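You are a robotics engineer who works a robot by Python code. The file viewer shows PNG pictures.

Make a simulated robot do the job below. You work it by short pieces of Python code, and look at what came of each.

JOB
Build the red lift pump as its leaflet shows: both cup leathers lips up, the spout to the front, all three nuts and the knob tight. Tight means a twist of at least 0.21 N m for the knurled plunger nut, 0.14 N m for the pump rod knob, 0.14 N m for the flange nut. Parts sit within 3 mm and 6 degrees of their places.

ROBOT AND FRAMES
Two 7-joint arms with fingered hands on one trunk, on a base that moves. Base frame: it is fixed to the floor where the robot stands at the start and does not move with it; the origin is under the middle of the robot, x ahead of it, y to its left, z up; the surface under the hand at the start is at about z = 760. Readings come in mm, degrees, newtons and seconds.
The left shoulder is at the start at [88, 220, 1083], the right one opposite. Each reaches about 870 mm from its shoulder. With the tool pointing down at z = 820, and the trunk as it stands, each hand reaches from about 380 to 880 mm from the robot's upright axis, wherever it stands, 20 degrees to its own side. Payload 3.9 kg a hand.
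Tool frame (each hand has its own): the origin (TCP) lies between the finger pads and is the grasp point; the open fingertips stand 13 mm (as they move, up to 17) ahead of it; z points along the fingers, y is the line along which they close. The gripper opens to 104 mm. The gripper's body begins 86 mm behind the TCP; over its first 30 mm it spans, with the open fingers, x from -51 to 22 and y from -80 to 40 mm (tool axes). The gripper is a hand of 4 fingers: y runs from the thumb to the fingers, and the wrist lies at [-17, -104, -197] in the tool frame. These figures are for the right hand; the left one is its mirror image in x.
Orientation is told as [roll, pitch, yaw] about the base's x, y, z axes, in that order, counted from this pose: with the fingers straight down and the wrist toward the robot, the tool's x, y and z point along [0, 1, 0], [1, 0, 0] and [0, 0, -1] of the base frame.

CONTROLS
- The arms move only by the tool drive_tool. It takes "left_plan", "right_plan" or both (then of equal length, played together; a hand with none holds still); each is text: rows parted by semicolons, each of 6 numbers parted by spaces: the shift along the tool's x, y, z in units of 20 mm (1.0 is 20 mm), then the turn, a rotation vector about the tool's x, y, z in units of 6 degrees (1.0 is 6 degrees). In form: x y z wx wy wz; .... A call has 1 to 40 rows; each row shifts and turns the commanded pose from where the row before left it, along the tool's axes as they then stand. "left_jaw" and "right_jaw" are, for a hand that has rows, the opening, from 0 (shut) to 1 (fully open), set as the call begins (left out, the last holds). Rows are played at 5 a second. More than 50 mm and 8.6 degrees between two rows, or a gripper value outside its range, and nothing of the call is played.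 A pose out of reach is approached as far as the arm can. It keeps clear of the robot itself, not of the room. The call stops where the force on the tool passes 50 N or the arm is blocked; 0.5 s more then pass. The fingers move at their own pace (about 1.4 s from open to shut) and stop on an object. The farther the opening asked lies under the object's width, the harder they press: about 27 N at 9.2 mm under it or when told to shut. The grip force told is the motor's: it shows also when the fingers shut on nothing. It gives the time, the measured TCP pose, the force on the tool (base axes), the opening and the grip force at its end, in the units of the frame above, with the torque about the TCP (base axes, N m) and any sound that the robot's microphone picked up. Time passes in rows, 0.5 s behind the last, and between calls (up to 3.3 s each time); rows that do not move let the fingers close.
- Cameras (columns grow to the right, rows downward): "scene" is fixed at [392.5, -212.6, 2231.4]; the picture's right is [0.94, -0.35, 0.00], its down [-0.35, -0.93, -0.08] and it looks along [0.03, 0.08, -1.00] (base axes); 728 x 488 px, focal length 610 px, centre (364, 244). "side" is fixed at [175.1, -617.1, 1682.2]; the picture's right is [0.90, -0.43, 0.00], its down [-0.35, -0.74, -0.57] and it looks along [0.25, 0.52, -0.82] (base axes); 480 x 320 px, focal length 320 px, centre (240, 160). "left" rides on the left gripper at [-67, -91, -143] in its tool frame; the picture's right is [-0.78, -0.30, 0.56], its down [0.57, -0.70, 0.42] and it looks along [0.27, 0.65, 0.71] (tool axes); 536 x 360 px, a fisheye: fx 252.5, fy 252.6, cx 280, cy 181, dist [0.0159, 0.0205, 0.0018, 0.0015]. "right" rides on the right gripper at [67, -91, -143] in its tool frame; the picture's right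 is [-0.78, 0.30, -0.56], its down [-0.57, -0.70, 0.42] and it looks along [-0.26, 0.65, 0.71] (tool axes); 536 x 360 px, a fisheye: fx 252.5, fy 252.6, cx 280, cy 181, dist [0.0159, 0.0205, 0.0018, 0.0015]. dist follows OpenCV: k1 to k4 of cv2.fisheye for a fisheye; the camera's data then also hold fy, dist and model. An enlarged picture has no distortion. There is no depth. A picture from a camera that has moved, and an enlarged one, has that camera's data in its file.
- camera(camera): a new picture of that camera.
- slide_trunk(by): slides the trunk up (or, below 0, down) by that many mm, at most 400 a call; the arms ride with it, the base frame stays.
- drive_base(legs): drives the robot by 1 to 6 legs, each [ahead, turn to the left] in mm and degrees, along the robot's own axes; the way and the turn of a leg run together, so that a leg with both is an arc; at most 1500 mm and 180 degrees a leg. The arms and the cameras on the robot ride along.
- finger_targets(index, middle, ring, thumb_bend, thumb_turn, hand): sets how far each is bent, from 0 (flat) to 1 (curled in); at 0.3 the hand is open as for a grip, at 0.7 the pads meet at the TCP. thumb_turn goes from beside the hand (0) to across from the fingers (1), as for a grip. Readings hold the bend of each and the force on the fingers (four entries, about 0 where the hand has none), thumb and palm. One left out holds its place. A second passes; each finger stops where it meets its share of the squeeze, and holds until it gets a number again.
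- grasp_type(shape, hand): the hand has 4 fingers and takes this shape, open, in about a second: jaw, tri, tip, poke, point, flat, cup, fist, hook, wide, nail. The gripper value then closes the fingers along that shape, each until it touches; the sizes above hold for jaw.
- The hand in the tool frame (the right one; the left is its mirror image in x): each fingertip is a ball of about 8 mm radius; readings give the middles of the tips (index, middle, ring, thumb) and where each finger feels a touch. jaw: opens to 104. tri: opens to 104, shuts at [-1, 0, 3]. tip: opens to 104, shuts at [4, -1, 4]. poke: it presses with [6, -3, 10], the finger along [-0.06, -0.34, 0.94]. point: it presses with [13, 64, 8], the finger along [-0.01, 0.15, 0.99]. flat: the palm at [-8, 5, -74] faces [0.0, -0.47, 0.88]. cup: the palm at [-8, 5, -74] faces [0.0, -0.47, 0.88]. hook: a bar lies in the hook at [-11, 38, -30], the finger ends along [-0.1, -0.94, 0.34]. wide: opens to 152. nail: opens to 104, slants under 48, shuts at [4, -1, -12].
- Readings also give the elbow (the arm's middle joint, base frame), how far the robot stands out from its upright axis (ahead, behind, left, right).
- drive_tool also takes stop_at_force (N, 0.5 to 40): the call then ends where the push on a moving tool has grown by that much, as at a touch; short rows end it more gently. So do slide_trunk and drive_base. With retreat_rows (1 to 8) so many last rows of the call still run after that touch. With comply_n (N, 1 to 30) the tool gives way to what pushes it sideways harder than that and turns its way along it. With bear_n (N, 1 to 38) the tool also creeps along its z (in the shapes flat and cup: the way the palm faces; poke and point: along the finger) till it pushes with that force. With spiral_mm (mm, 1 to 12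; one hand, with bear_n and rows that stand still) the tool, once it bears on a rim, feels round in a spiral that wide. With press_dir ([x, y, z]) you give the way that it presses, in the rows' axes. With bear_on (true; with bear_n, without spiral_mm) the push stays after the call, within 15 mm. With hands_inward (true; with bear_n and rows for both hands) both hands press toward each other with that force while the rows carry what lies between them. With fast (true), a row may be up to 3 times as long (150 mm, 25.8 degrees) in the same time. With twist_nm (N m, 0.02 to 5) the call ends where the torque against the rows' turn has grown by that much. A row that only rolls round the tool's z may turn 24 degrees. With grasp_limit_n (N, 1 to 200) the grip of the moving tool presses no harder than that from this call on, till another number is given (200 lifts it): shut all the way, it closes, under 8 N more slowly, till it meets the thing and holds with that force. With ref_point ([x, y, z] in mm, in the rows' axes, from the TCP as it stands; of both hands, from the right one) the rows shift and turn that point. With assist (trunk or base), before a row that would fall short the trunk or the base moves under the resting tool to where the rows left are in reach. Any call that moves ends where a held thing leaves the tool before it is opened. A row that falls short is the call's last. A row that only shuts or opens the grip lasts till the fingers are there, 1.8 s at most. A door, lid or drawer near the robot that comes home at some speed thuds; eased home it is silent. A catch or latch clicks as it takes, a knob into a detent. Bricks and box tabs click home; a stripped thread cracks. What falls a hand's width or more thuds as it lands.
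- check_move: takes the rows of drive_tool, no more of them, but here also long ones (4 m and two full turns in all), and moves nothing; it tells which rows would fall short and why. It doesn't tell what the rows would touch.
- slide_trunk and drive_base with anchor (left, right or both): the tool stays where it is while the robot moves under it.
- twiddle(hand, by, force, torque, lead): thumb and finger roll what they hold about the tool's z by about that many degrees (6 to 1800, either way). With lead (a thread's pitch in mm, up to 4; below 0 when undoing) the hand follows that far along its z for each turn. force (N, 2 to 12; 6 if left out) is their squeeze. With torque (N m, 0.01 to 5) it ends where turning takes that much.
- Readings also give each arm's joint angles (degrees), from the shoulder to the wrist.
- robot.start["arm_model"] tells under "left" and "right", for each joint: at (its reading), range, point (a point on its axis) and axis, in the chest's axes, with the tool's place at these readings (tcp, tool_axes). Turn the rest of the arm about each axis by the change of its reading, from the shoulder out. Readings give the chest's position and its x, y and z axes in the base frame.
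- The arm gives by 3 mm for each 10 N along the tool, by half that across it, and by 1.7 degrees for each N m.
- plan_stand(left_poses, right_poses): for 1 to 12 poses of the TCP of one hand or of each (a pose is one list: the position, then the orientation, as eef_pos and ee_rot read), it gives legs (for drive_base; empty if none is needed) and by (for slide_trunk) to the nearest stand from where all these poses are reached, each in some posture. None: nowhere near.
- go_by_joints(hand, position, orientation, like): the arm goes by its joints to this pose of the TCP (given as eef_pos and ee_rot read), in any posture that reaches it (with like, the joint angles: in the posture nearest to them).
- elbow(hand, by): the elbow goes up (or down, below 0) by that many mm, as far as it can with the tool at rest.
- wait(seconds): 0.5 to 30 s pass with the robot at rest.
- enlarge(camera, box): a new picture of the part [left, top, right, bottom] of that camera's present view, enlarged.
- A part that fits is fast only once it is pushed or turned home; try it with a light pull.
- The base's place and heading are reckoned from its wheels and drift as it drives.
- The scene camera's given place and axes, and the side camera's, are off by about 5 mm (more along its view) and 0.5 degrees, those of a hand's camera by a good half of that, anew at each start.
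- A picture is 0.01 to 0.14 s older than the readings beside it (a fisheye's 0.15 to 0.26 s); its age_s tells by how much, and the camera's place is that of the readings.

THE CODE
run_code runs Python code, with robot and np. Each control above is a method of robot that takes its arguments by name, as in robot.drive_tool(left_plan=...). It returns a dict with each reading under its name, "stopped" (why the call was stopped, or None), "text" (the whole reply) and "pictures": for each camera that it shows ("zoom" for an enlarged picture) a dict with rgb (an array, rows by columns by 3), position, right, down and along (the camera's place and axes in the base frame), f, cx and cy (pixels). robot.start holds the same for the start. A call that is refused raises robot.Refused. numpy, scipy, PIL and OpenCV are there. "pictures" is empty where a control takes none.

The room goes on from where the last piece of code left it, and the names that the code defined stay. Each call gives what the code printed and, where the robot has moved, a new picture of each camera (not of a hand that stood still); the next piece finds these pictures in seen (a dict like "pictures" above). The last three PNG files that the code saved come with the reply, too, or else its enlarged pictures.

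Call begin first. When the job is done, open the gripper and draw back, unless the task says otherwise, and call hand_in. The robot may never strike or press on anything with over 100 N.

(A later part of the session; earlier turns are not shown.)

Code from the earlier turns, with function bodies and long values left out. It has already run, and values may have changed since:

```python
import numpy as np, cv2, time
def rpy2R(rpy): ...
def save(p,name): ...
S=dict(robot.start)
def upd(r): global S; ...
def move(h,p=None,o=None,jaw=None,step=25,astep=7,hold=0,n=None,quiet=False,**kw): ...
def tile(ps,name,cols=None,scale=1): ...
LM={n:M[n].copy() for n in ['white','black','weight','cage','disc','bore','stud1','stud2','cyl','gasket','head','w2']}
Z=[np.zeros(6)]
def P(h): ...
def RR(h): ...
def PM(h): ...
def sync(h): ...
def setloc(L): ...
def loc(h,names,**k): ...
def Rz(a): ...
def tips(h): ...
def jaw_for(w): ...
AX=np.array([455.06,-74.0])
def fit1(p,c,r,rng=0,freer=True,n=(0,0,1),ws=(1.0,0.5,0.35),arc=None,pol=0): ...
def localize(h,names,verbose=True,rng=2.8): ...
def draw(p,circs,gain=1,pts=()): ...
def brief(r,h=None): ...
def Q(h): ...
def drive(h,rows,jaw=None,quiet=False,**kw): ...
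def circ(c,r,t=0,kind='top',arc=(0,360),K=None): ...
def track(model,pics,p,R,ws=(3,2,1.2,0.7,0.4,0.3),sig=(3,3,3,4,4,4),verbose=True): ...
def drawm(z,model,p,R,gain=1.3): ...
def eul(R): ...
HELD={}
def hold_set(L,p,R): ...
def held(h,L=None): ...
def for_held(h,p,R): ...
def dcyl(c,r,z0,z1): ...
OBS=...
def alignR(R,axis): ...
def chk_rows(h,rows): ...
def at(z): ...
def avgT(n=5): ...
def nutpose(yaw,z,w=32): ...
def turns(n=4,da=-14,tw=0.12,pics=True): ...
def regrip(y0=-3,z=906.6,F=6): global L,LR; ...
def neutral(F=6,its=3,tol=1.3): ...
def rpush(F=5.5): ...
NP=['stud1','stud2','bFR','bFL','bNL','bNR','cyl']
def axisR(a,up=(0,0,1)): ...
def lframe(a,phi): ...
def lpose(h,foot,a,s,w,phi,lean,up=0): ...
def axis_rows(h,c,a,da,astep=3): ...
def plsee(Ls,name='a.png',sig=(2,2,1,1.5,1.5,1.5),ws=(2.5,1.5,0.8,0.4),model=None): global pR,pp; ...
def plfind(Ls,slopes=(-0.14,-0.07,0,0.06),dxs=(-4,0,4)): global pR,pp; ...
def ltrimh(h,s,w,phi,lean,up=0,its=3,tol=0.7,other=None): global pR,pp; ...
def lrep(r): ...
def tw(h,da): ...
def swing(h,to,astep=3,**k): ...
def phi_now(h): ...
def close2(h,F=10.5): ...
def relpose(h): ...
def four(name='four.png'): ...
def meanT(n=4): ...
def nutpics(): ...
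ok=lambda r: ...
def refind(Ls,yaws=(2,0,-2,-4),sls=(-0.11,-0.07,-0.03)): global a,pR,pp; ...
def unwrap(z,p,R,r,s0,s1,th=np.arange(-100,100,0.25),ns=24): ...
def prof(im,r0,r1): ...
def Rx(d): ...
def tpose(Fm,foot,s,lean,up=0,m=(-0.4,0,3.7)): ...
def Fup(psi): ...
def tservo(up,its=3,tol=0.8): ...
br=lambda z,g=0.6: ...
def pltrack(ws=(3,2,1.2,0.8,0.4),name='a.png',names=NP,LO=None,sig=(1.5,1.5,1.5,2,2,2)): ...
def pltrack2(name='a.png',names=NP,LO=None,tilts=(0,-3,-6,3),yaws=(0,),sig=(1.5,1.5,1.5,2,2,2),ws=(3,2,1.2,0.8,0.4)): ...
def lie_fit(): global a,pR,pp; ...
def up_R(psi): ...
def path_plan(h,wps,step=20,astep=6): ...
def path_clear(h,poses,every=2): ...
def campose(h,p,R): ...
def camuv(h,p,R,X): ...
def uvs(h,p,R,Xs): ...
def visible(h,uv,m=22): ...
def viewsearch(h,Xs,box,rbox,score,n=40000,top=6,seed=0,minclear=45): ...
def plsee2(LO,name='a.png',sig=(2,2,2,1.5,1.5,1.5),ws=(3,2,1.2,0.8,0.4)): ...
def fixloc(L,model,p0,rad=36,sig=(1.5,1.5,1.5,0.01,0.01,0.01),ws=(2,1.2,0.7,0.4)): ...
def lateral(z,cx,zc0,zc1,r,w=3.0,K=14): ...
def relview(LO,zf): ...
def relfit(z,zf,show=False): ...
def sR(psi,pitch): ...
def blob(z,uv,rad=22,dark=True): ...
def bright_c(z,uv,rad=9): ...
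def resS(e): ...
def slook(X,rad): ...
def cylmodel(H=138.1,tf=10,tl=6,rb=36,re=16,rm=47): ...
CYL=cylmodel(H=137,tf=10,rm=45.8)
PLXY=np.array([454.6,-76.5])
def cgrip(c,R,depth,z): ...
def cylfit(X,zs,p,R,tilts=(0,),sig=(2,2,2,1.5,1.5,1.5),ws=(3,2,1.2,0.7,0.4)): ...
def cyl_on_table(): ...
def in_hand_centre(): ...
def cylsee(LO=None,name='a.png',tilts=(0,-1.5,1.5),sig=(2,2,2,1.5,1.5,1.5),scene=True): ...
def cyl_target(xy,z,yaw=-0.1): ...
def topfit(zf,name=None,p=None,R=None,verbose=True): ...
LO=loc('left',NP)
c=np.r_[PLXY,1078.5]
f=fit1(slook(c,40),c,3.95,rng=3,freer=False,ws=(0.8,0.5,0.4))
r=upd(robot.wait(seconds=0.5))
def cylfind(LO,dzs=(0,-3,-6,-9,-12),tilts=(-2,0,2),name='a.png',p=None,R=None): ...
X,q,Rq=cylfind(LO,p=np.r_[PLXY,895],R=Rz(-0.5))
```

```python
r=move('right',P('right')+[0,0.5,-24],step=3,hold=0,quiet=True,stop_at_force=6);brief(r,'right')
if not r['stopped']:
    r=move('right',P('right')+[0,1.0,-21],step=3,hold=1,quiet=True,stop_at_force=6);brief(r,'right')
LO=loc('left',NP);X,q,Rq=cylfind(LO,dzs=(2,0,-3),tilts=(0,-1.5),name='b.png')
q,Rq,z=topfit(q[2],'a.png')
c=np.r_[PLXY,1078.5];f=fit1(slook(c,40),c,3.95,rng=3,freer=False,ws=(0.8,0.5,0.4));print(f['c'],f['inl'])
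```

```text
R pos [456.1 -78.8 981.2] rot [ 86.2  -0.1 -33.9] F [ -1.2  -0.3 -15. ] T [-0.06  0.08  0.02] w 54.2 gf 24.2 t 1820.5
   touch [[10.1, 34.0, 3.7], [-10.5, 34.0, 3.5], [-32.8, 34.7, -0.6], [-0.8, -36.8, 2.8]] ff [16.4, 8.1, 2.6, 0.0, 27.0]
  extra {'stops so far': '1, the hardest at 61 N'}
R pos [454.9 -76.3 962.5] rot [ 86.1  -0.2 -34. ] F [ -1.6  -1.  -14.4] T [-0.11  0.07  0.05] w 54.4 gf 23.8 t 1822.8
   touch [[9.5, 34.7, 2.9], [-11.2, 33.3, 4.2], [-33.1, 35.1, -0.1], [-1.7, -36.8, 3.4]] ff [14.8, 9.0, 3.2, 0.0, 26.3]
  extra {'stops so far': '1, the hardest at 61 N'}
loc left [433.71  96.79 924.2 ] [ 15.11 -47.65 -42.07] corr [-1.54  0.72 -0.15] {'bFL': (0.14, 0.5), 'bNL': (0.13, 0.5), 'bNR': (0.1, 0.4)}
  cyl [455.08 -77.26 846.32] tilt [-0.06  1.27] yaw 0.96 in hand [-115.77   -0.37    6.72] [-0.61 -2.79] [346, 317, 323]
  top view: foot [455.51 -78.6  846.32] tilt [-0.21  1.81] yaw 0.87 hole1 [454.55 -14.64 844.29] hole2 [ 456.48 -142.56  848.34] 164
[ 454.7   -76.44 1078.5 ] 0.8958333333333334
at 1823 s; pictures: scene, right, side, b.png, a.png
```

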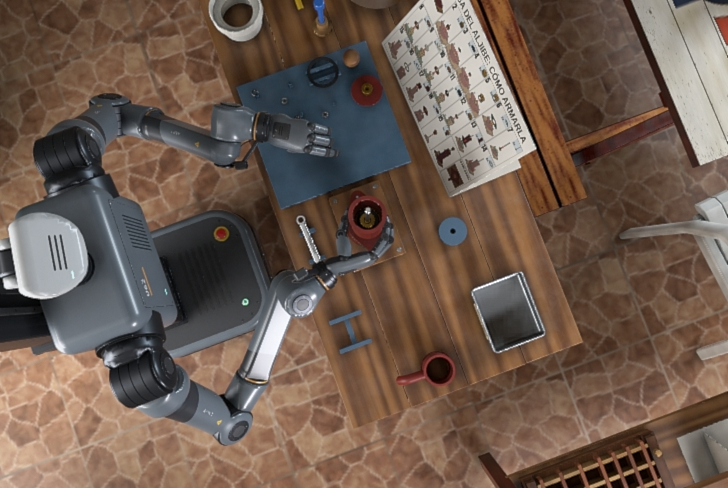

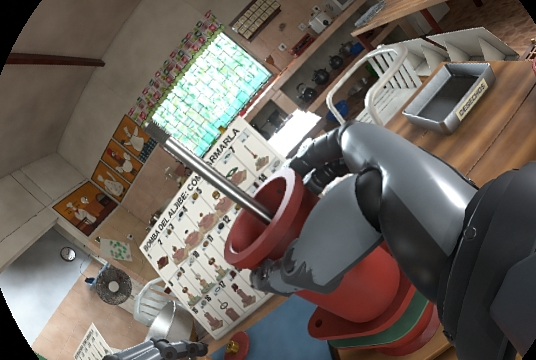

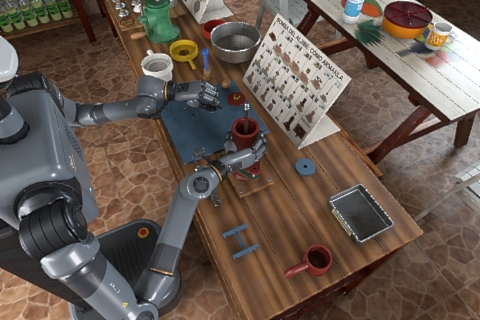

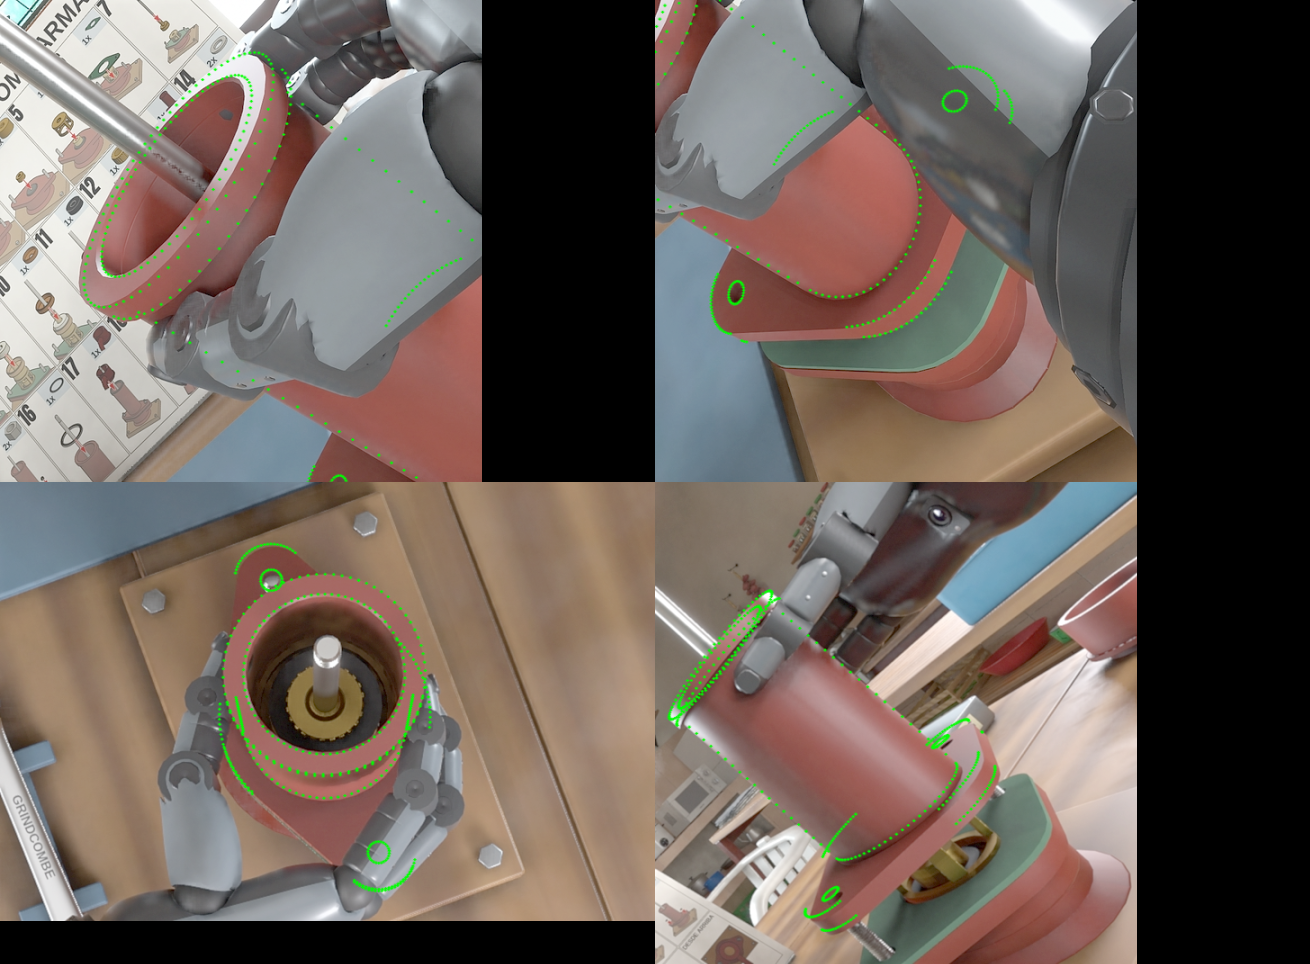

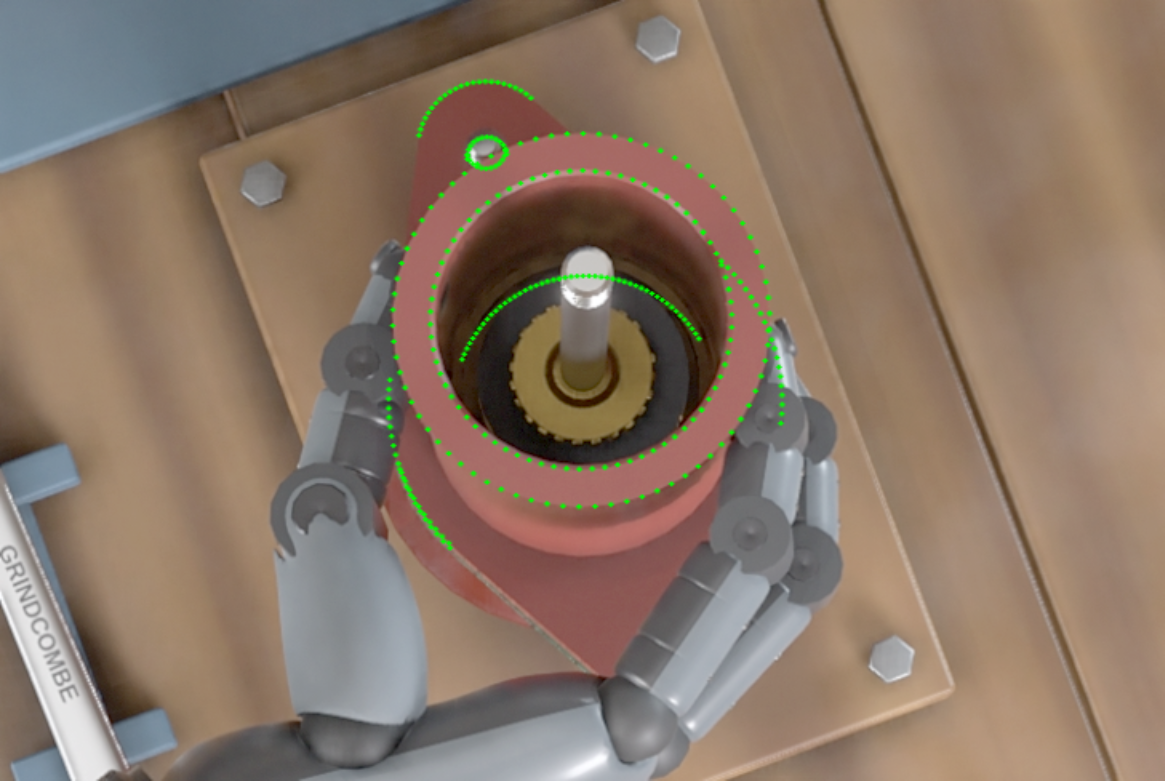

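```python
def topfit(zf,name=None,p=None,R=None,verbose=True,bore=False):
    if p is None: p,R=held('right')
    z=slook([p[0],p[1],zf+40],88);best=None
    m=[circ((0,0,137),39.9,kind='far'),circ((0,0,137),31.9,kind='top'),circ((0,0,137),39.9,kind='near'),circ((0,64,10),4.65,kind='top',arc=(-20,200)),CYL[6],circ((0,0,10),36,kind='top',arc=(205,285),K=30)]+CYL[13:15]
    for dy in(0,-2,2):
        q,Rq=track(m,[z],np.r_[p[0],p[1]+dy,zf],Rx(dy*0.42)@R,sig=(2,2,0.01,1,1,1),ws=(2,1.2,0.7,0.4),verbose=False)
        if best is None or LASTINL>best[0]: best=(LASTINL,q,Rq)
    n,q,Rq=best
    if verbose: print('  top view: foot',q,'tilt',np.round(Rq[:2,2]*57.3,2),'yaw %.2f'%eul(Rq)[2],'hole1',q+Rq@[0,64,0]-LM['stud1'][:3],'hole2',q+Rq@[0,-64,0]-LM['stud2'][:3],n)
    if name: save(cv2.resize(drawm(br(z,0.7),m,q,Rq),None,fx=1.6,fy=1.6),name)
    return q,Rq,z
q,Rq,z=topfit(845.8,p=q,R=Rq)
for i in range(3):
    X=localize('right',[],verbose=False);setloc(X);hold_set(X,q,Rq)
    r=move('right',*for_held('right',np.r_[AX,841.5],Rz(-0.1)),step=2,astep=0.7,hold=1,quiet=True,stop_at_force=6);print(r['right_contact_force'],r['right_gripper_width'])
    q,Rq,z=topfit(held('right')[0][2],'a.png')
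    if np.abs((q+Rq@[0,64,0]-LM['stud1'][:3])[:2]).max()<0.6 and np.abs((q+Rq@[0,-64,0]-LM['stud2'][:3])[:2]).max()<0.6: break
c=np.r_[PLXY,1078.5];f=fit1(slook(c,40),c,3.95,rng=4,freer=False,ws=(0.8,0.5,0.4));print(f['c'],f['inl'])
LO=loc('left',NP);tile([draw(br(z,0.7),[],1) for z in (LO.look(LM['stud1'][:3],22),LO.look(LM['stud2'][:3],25))],'b.png',2,0.9)
```

```text
top view: foot [455.33 -78.55 845.8 ] tilt [-0.14  1.81] yaw 0.69 hole1 [-0.64 -4.49  6.98] hole2 [ 1.13 -4.63 11.09] 165
[-0.3, -1.1, -15.1] 54.2
  top view: foot [455.04 -76.01 841.62] tilt [0.21 1.06] yaw -0.37 hole1 [ 0.24 -1.93  3.65] hole2 [-0.34 -2.11  6.06] 175
[-0.1, -1.8, -15.8] 54.2
  top view: foot [454.88 -75.45 841.57] tilt [0.37 0.64] yaw 0.10 hole1 [-0.43 -1.35  4.06] hole2 [ 0.03 -1.56  5.55] 174
[1.0, -1.9, -15.4] 54.0
  top view: foot [454.69 -75.25 841.4 ] tilt [0.08 0.29] yaw -0.41 hole1 [-0.06 -1.15  4.29] hole2 [-0.74 -1.36  4.99] 171
[ 454.94  -74.3  1078.5 ] 0.8645833333333334
loc left [434.1   96.6  923.08] [ 15.09 -47.86 -41.84] corr [-1.45  0.51 -1.1 ] {'bFR': (0.09, 0.4), 'bFL': (0.09, 0.5), 'bNL': (0.11, 0.6)}
at 1828 s; pictures: scene, right, side, a.png, b.png
```

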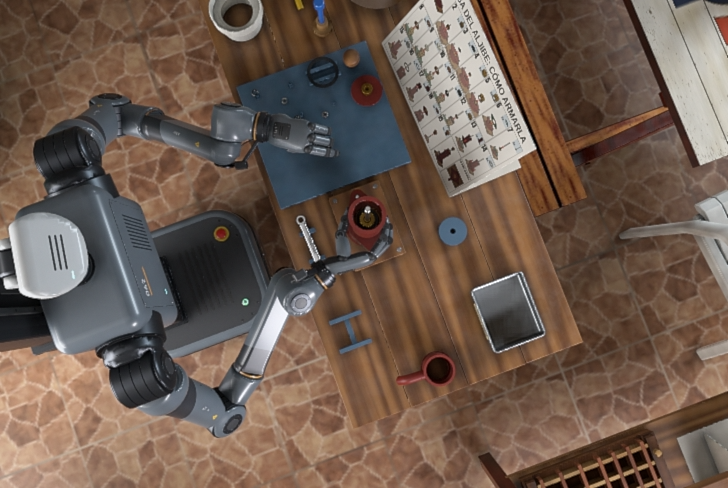

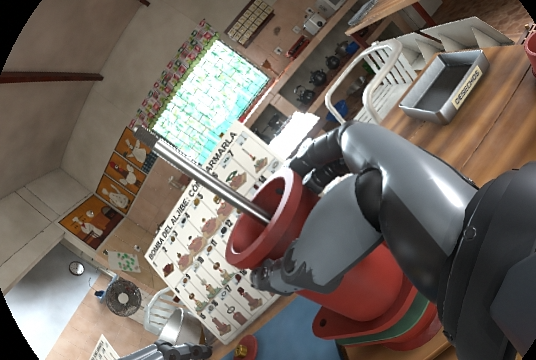

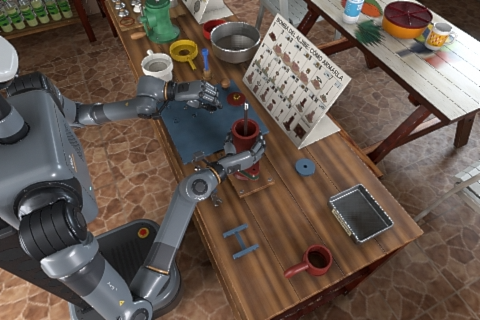

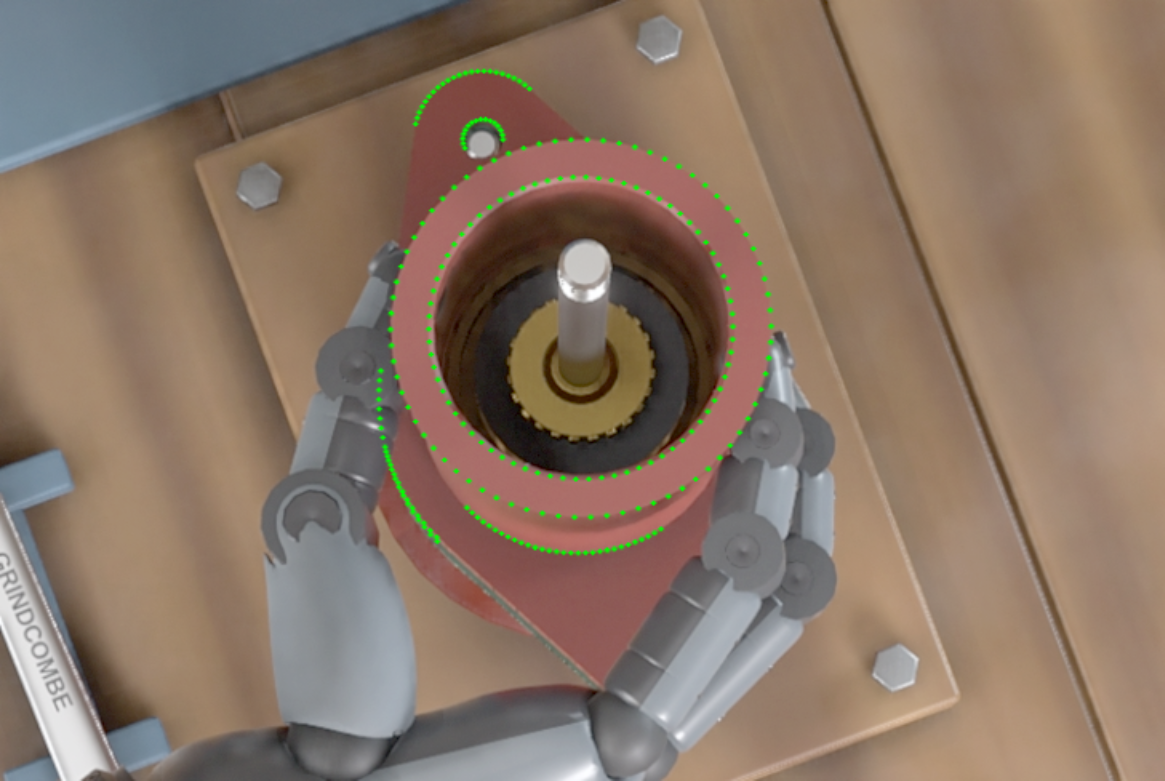

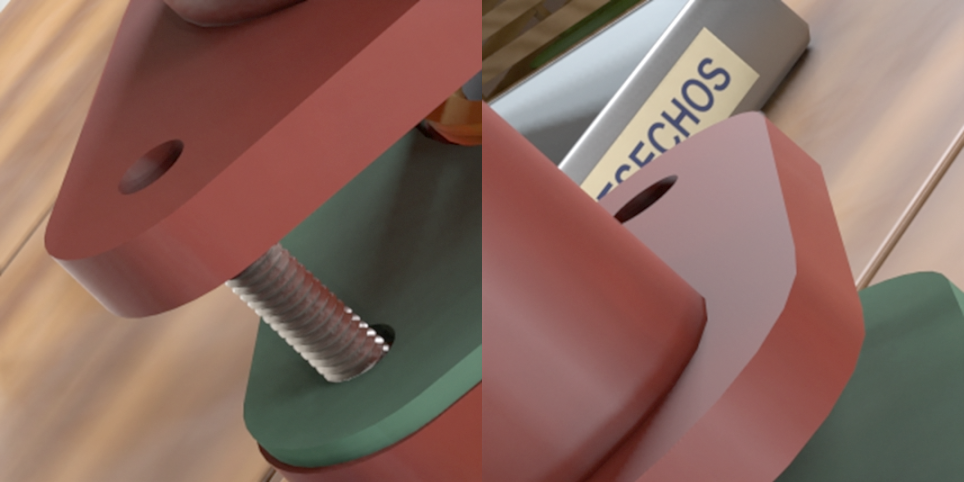

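```python
X=localize('right',[],verbose=False);setloc(X);hold_set(X,q,Rq)
p,R=for_held('right',np.r_[AX+[0.1,0.5],840.5],Rz(-0.1))
r=move('right',p,R,step=1,astep=0.7,hold=1,quiet=True,stop_at_force=6);print(r['right_contact_force'],r['right_gripper_width'])
q,Rq,z=topfit(held('right')[0][2])
e1=(q+Rq@[0,64,0]-LM['stud1'][:3])[:2];e2=(q+Rq@[0,-64,0]-LM['stud2'][:3])[:2]
z_0=PM('right')[2]
if max(np.linalg.norm(e1),np.linalg.norm(e2))<1.4:
    r=move('right',P('right')+[0,0,-12],step=1.2,hold=0,quiet=True,stop_at_force=7);brief(r,'right')
    q,Rq,z=topfit(held('right')[0][2])
    if not r['stopped']:
        r=move('right',P('right')+[0,0,-22],step=1.5,hold=0,quiet=True,stop_at_force=11);brief(r,'right')
    print(z_0-PM('right')[2])
q,Rq,z=topfit(held('right')[0][2],'a.png')
c=np.r_[PLXY+[0,2],1078.5];f=fit1(slook(c,40),c,3.95,rng=4,freer=False,ws=(0.8,0.5,0.4));print(f['c'],f['inl'])
LO=loc('left',NP);tile([draw(br(z,0.7),[],1) for z in (LO.look(LM['stud1'][:3]-[0,0,10],25),LO.look(LM['stud2'][:3]-[0,0,10],28))],'b.png',2,0.9)
```

```text
[0.9, -2.4, -14.1] 54.2
  top view: foot [454.14 -74.91 841.05] tilt [0.51 0.88] yaw 0.08 hole1 [-1.15 -0.82  3.27] hole2 [-0.73 -1.02  5.29] 178
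  top view: foot [454.12 -74.91 841.05] tilt [0.53 0.88] yaw 0.08 hole1 [-1.17 -0.82  3.27] hole2 [-0.75 -1.01  5.29] 177
[ 454.84  -73.48 1078.5 ] 0.8958333333333334
loc left [434.61  95.63 923.21] [ 15.35 -47.78 -42.46] corr [-0.74 -0.35 -1.  ] {'bNL': (0.07, 0.6), 'bNR': (0.07, 0.5)}
at 1830 s; pictures: scene, side, a.png, b.png
```

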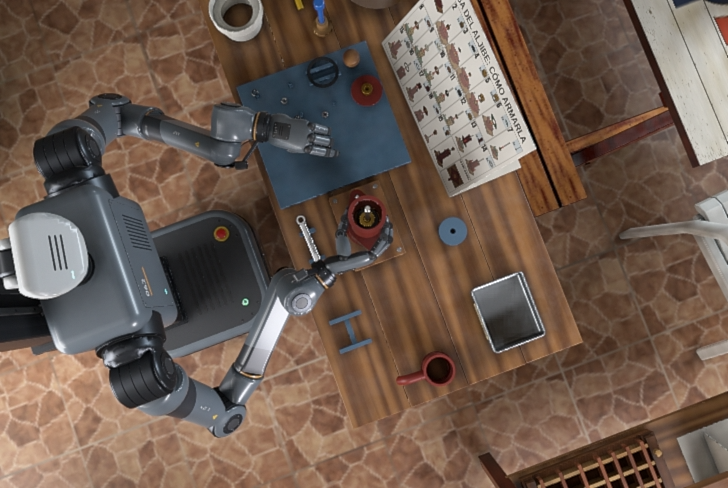

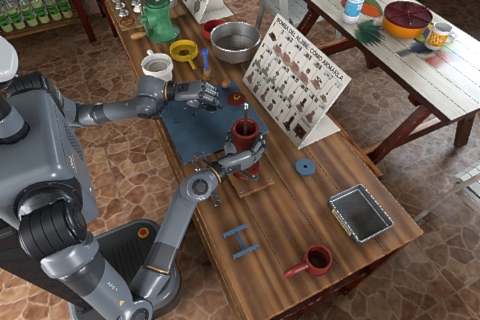

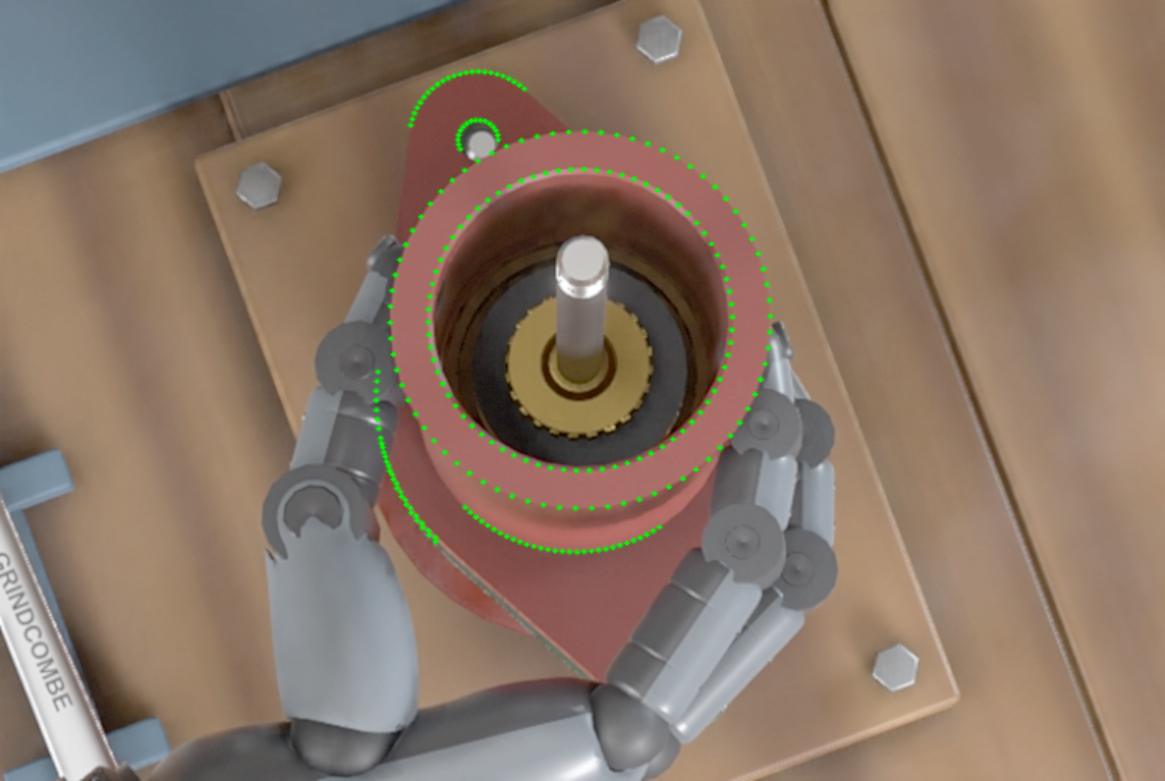

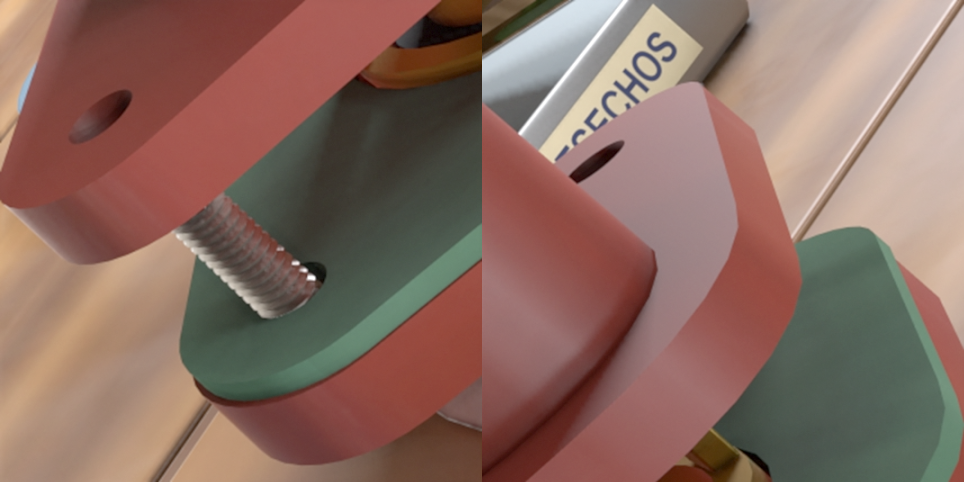

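```python
X=localize('right',[],verbose=False);setloc(X);hold_set(X,q,Rq)
p,R=for_held('right',np.r_[AX+[0.0,0.2],841],alignR(Rz(-0.1),[0,0.004,1]))
r=move('right',p,R,step=1,astep=0.7,hold=1,quiet=True,stop_at_force=6);print(r['right_contact_force'],r['right_gripper_width'])
q,Rq,z=topfit(held('right')[0][2])
e1=(q+Rq@[0,64,0]-LM['stud1'][:3])[:2];e2=(q+Rq@[0,-64,0]-LM['stud2'][:3])[:2]
z_0=PM('right')[2]
if max(np.linalg.norm(e1),np.linalg.norm(e2))<1.5:
    r=move('right',P('right')+[0,0,-12],step=1.2,hold=0,quiet=True,stop_at_force=7);brief(r,'right')
    q,Rq,z=topfit(held('right')[0][2])
    if not r['stopped']:
        r=move('right',P('right')+[0,0,-22],step=1.5,hold=0,quiet=True,stop_at_force=11);brief(r,'right')
    print(z_0-PM('right')[2])
q,Rq,z=topfit(held('right')[0][2],'a.png')
c=np.r_[PLXY+[0,2],1078.5];f=fit1(slook(c,40),c,3.95,rng=4,freer=False,ws=(0.8,0.5,0.4));print(f['c'],f['inl'])
LO=loc('left',NP);tile([draw(br(z,0.7),[],1) for z in (LO.look(LM['stud1'][:3]-[0,0,10],25),LO.look(LM['stud2'][:3]-[0,0,10],28))],'b.png',2,0.9)
```

```text
[0.4, -1.1, -16.7] 54.2
  top view: foot [454.55 -74.46 840.89] tilt [0.14 0.21] yaw 0.11 hole1 [-0.76 -0.36  3.86] hole2 [-0.3  -0.57  4.39] 184
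R pos [455.9 -75.2 943.9] rot [ 90.4   1.2 -34.5] F [  0.7  -1.7 -14.5] T [-0.15 -0.06  0.02] w 54.3 gf 23.5 t 1834.0
   touch [[10.7, 35.5, 3.7], [-11.3, 35.0, 4.5], [-32.8, 35.4, 0.3], [-0.9, -36.7, 3.0]] ff [15.4, 9.9, 3.1, 0.1, 24.4]
  extra {'stops so far': '1, the hardest at 61 N'}
  top view: foot [454.04 -74.91 828.99] tilt [0.57 0.81] yaw 0.21 hole1 [-1.4  -0.82 -8.71] hole2 [-0.69 -1.02 -6.84] 176
R pos [454.4 -76.5 935.9] rot [ 91.1   2.  -34.2] F [ 0.1 -2.2 -7.9] T [0.16 0.26 0.  ] w 53.6 gf 26.9 t 1837.1
   touch [[11.1, 34.6, 2.8], [-11.0, 36.0, 2.6], [-34.0, 36.8, -0.7], [0.3, -37.5, 3.2]] ff [22.0, 9.3, 3.4, 0.1, 28.5]
  STOPPED: stopped in row 10 (right hand): the force on the tool changed by as much as was asked; the commanded pose now 
  extra {'stops so far': '1, the hardest at 61 N'}
R pos [454.4 -76.5 935.9] rot [ 91.1   2.  -34.2] F [ 0.1 -2.2 -7.9] T [0.16 0.26 0.  ] w 53.6 gf 26.9 t 1837.1
   touch [[11.1, 34.6, 2.8], [-11.0, 36.0, 2.6], [-34.0, 36.8, -0.7], [0.3, -37.5, 3.2]] ff [22.0, 9.3, 3.4, 0.1, 28.5]
  STOPPED: stopped in row 10 (right hand): the force on the tool changed by as much as was asked; the commanded pose now 
  extra {'stops so far': '1, the hardest at 61 N'}
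19.700000000000045
  top view: foot [454.56 -74.31 821.27] tilt [-0.22  0.52] yaw 0.43 hole1 [ -1.12  -0.22 -16.1 ] hole2 [  0.07  -0.42 -14.88] 167
[ 454.76  -73.12 1078.5 ] 0.8854166666666666
loc left [433.99  96.14 923.4 ] [ 15.13 -47.85 -42.3 ] corr [ 1.08  0.36 -0.56] {'stud1': (0.12, 0.9), 'stud2': (0.09, 0.6), 'bNL': (0.1, 0.7)}
at 1838 s; pictures: scene, right, side, a.png, b.png
```

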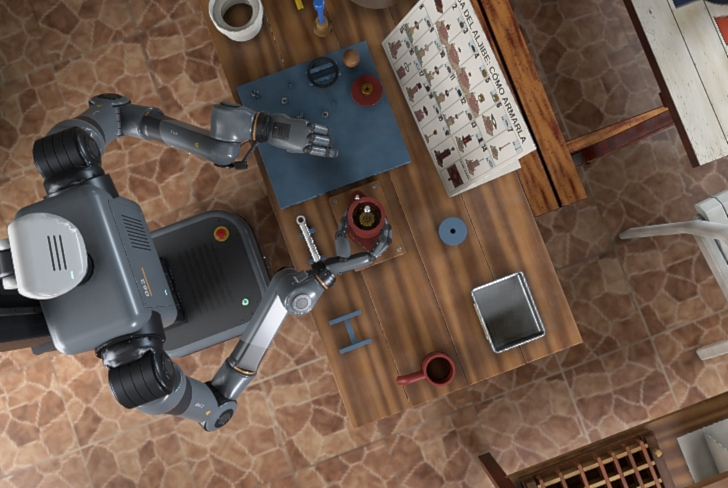

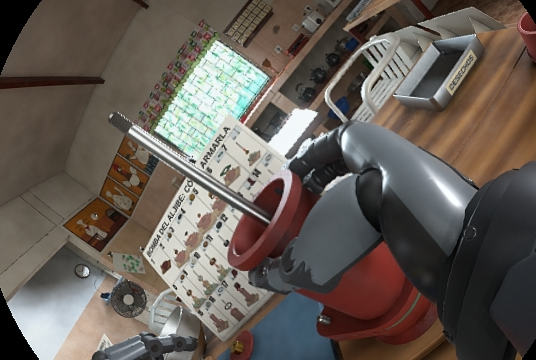

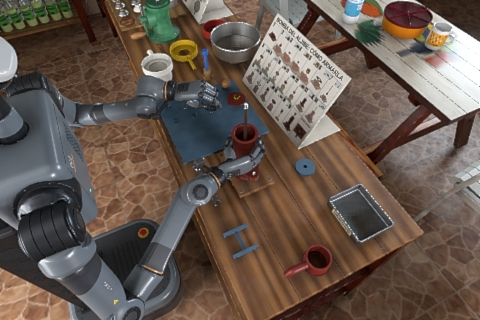

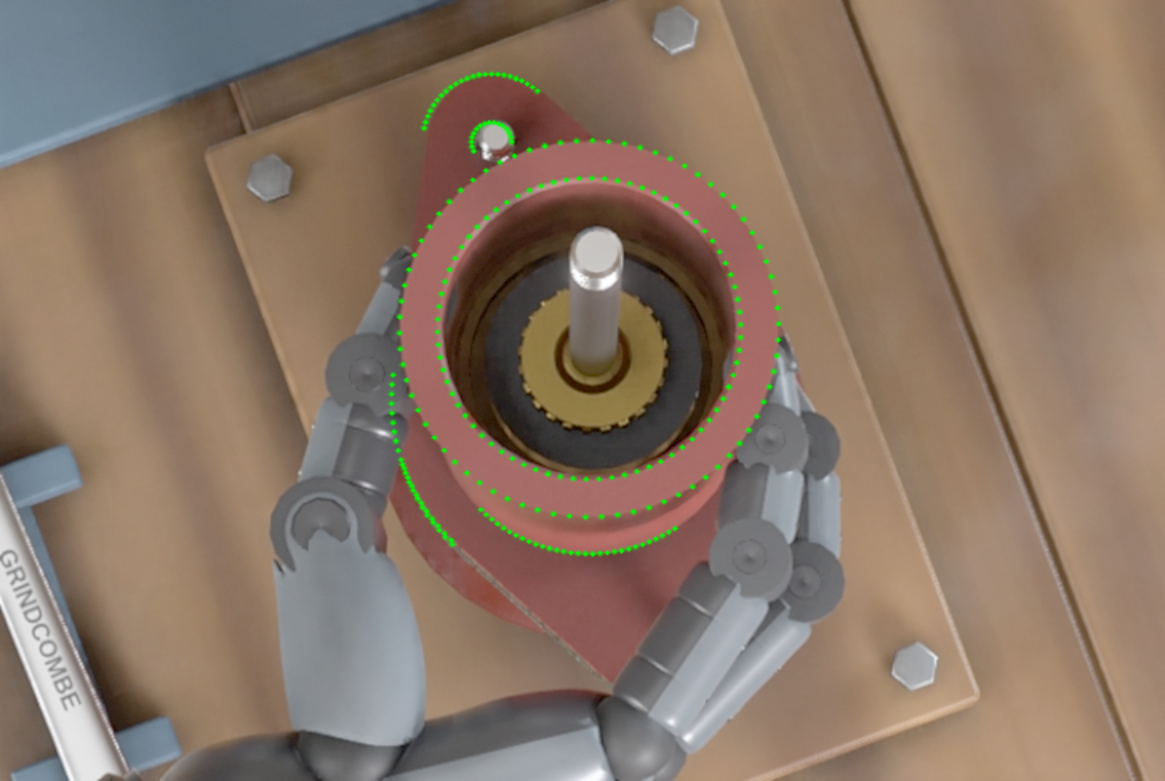

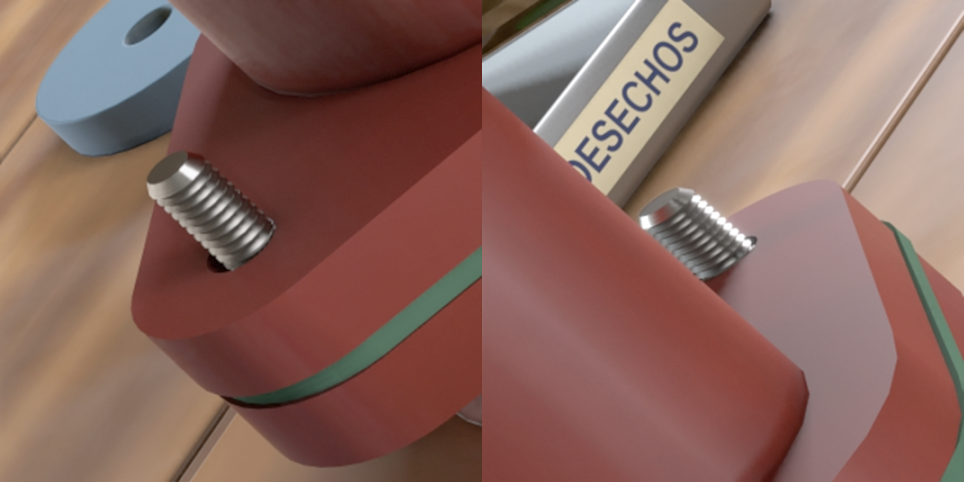

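```python
r=drive('right',Z*3,jaw=jaw_for(66),quiet=True);brief(r,'right')
r=drive('right',Z*4,jaw=1.0,quiet=True);brief(r,'right');print(tips('right').tolist())
sync('right')
if np.linalg.norm(r['right_contact_force'])<3 and r['right_gripper_width']>95:
    r=move('right',P('right')-RR('right')[:,2]*62+[0,0,8],step=5,quiet=True,stop_at_force=3)
    r=move('right',P('right')+[-10,-70,50],step=12,quiet=True,hold=1);brief(r,'right');print(Q('right'))
OBS['cyl']=dcyl(AX,41,813,951);OBS['rod']=dcyl(AX,6,845,1080)
q,Rq,z=topfit(813.8,'a.png',p=np.r_[AX,813.8],R=Rz(0))
c=np.r_[PLXY+[0,2],1078.5];f=fit1(slook(c,40),c,3.95,rng=4,freer=False,ws=(0.8,0.5,0.4));print(f['c'],f['inl'])
LO=loc('left',NP);zl=LO.look(np.r_[AX,870],105)
q2,R2=track(CYL,[zl],q,Rq,sig=(1,1,2,0.3,0.3,0.3),ws=(2,1.2,0.7,0.4))
tile([drawm(br(zl,0.7),CYL,q2,R2),draw(br(LO.look(LM['stud1'][:3]-[0,0,14],28),0.7),[],1)],'b.png',2,1.1)
```

```text
R pos [453.8 -75.2 931.9] rot [ 90.6   2.3 -34.6] F [ 0.21 -1.31 -6.06] T [ 0.43 -0.37  0.12] w 64.3 gf 7.2 t 1839.7
   touch [[11.5, 35.8, 4.0], None, None, [1.8, -35.7, 2.8]] ff [1.8, 0.2, 0.2, 0.1, 4.2]
  extra {'stops so far': '1, the hardest at 61 N'}
R pos [452.9 -76.9 930.9] rot [ 90.4   1.  -34.4] F [ 0.   -0.18 -0.7 ] T [-0.03  0.    0.  ] w 96.2 gf 0.0 t 1847.5
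  extra {'stops so far': '1, the hardest at 61 N'}
[[12.4, 57.2, 3.2], [-10.9, 60.1, 4.0], [-34.4, 59.1, 0.1], [0.5, -60.1, 0.8]]
R pos [ 408.9 -196.2  992.9] rot [ 90.5   1.1 -34.4] F [-0.2 -0.5 -0.2] T [-0.02 -0.01 -0.01] w 96.2 gf 0.0 t 1853.0
  extra {'stops so far': '1, the hardest at 61 N'}
[-14.3  50.5  -9.8 134.3 -13.2 -18.9 148.6]
  top view: foot [455.39 -73.6  813.8 ] tilt [0.09 0.41] yaw -0.29 hole1 [  0.52   0.49 -23.45] hole2 [  0.09   0.29 -22.47] 140
[ 454.75  -72.78 1078.5 ] 0.8958333333333334
loc left [433.77  96.34 925.56] [ 15.18 -48.01 -42.32] corr [-0.06 -0.21  0.36] {'stud2': (0.06, 0.4)}
  track [456.46 -74.1  814.53] rot [ 0.36  1.06 -0.4 ] inl 155/434
at 1861 s; pictures: scene, right, side, a.png, b.png
```

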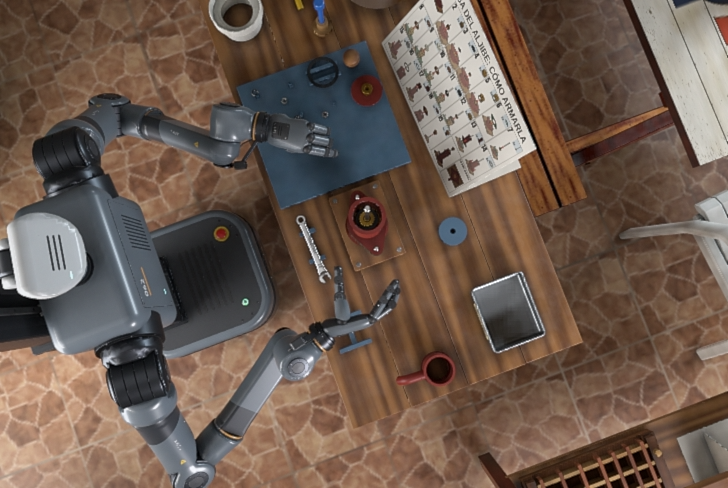

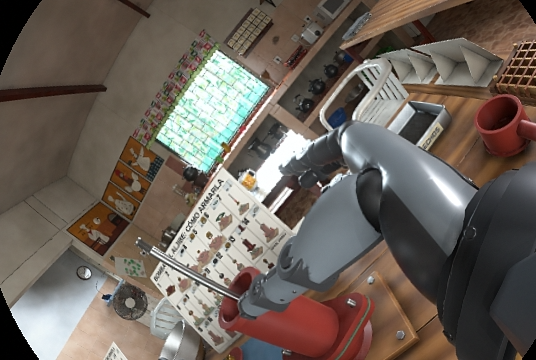

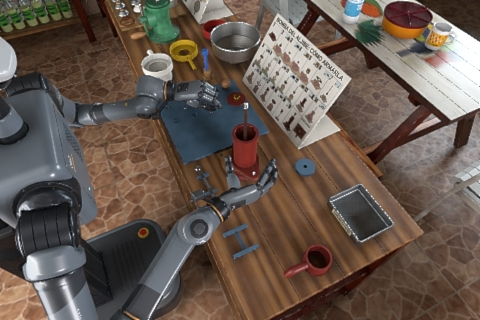

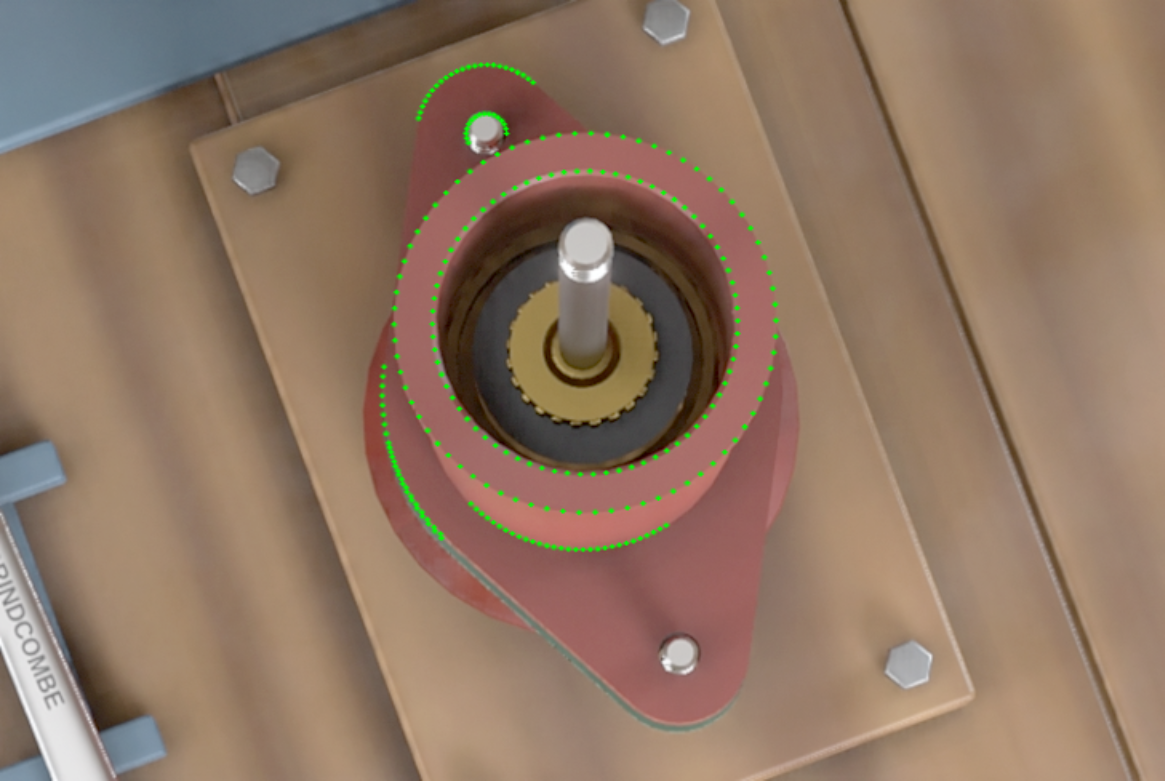

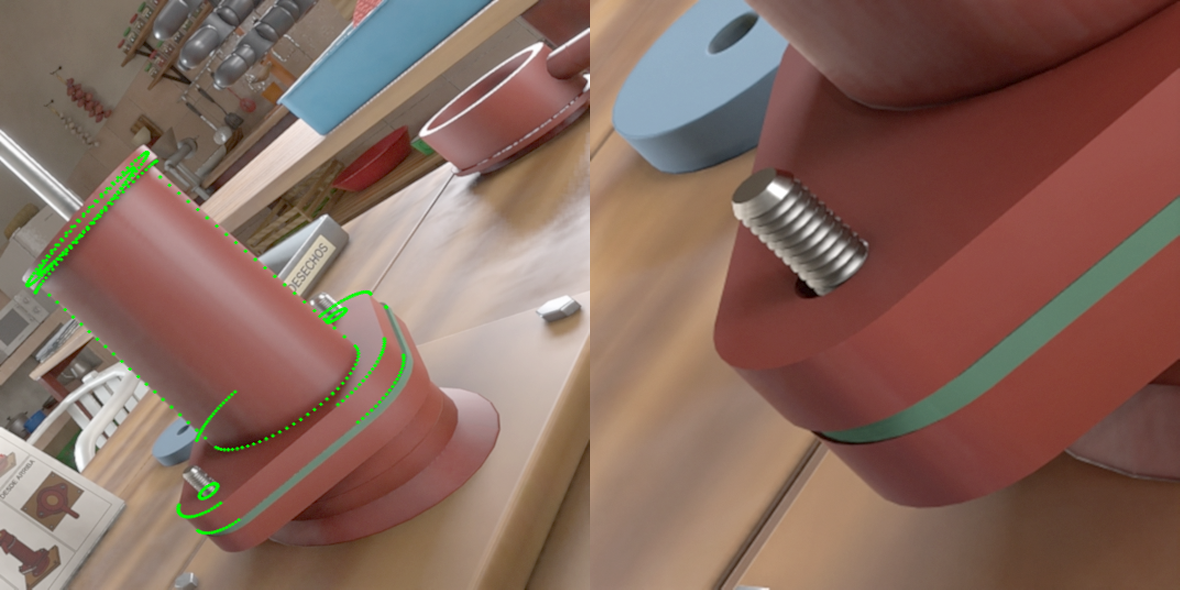

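```python
c=np.r_[AX,910.3];f=fit1(slook(c,40),c,15.6,rng=3,freer=False,ws=(0.8,0.5,0.4));print('plunger nut',f['c'],f['inl'])
sync('left')
rows,poses=path_plan('left',[(np.array([450,190,920.]),rpy2R([5,-20,-20])),(np.array([430,270,870.]),rpy2R([0,0,0]))]);path_clear('left',poses,4);print(chk_rows('left',rows)[:50])
r=drive('left',rows+Z,quiet=True);print(Q('left'),S['left_elbow'])
upd(robot.grasp_type(shape='nail',hand='left'));print(tips('left'))
save(br(slook([390,270,770],125),0.8),'a.png')
```

```text
plunger nut [454.93 -73.25 910.3 ] 0.6354166666666666
0 [  3.  35. -21. 135.  11. -40.  16.] 0.0 [(151, 'neck', 'table'), (151, 'palm', 'cyl')]
4 [ 13.  41. -15. 133.  24. -67.  23.] 0.0 [(173, 'fore', 'table'), (188, 'upper', 'table')]
8 [ 16.  44. -12. 128.  31. -84.  31.] 0.0 [(157, 'palm', 'bottle'), (173, 'fore', 'table')]
10 [ 17.  44. -10. 125.  34. -91.  34.] 0.0 [(119, 'palm', 'bottle'), (153, 'palm', 'table')]
every row is in reach
left fingertips at the last 
[ 17.   45.1  -9.8 124.9  34.5 -91.2  34.5] [56.5, 417.5, 887.7]
[[-12.3  58.    3.1]
 [ 11.5  -4.1 -46.5]
 [ 30.8  -6.4 -54.1]
 [ -0.5 -59.5   0.4]]
at 1870 s; pictures: scene, left, side, a.png
```

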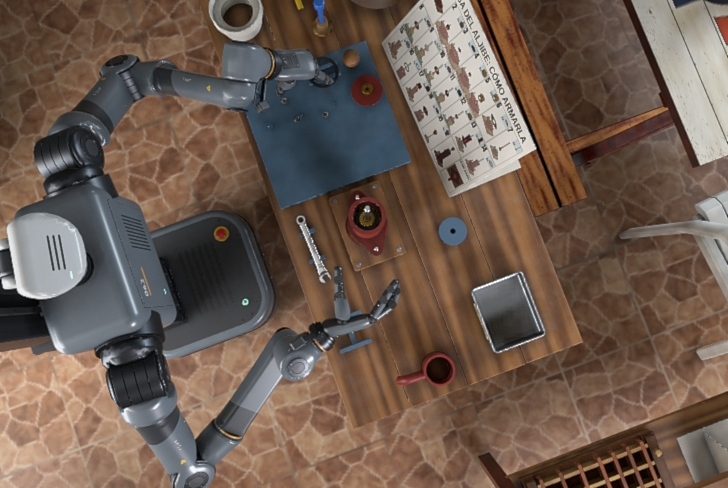

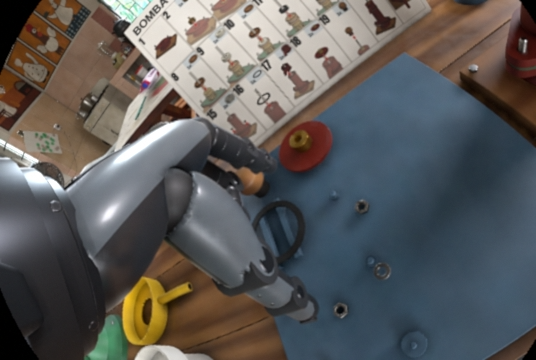

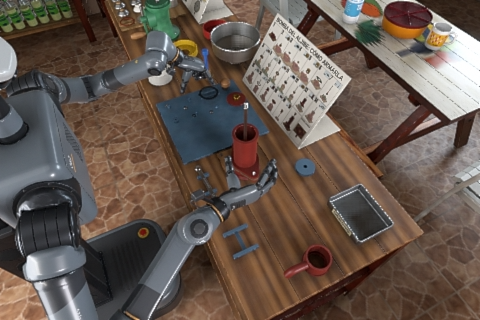

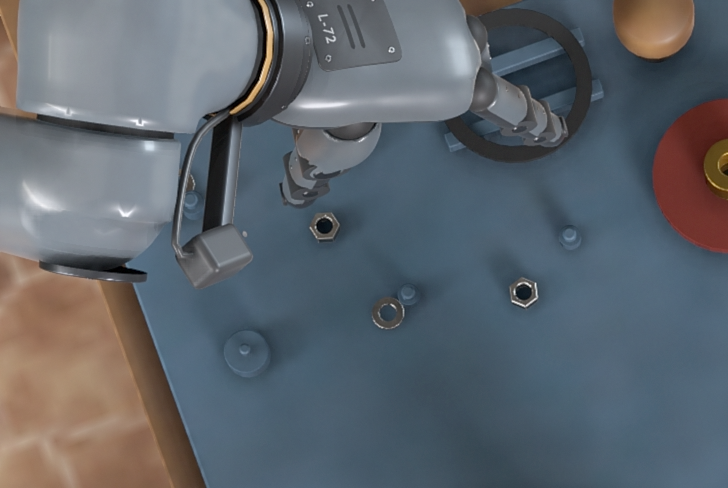

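```python
L=loc('left',['w2','ringin','bNL','bFL','stud1'])
pts_={'w2':(387.7,231.5,770.5),'n1':(373,286,773),'n2':(456,221,773),'w1':(312,329,770.5)}
zs=[L.look(np.array(p),22) for p in pts_.values()]
zs+=[slook(np.array(p),20) for p in list(pts_.values())[:3]]
tile([cv2.resize(draw(br(z,0.7),[],1)[:, :],(536,536)) if np.asarray(z['rgb']).shape[0]==536 else cv2.resize(draw(br(z,0.7),[],1)[:,120:608],(536,536)) for z in zs if z is not None],'a.png',3,0.85)
print([z is None for z in zs])
```

```text
loc left [430.24 270.3  870.48] [-0.04  0.02 -0.21] corr [-0.26  1.32 -1.25] {'w2': (0.05, 0.9), 'ringin': (0.06, 0.4), 'bFL': (0.11, 0.5), 'stud1': (0.07, 1.0)}
[False, False, False, True, False, False, False]
at 1876 s; pictures: a.png
```

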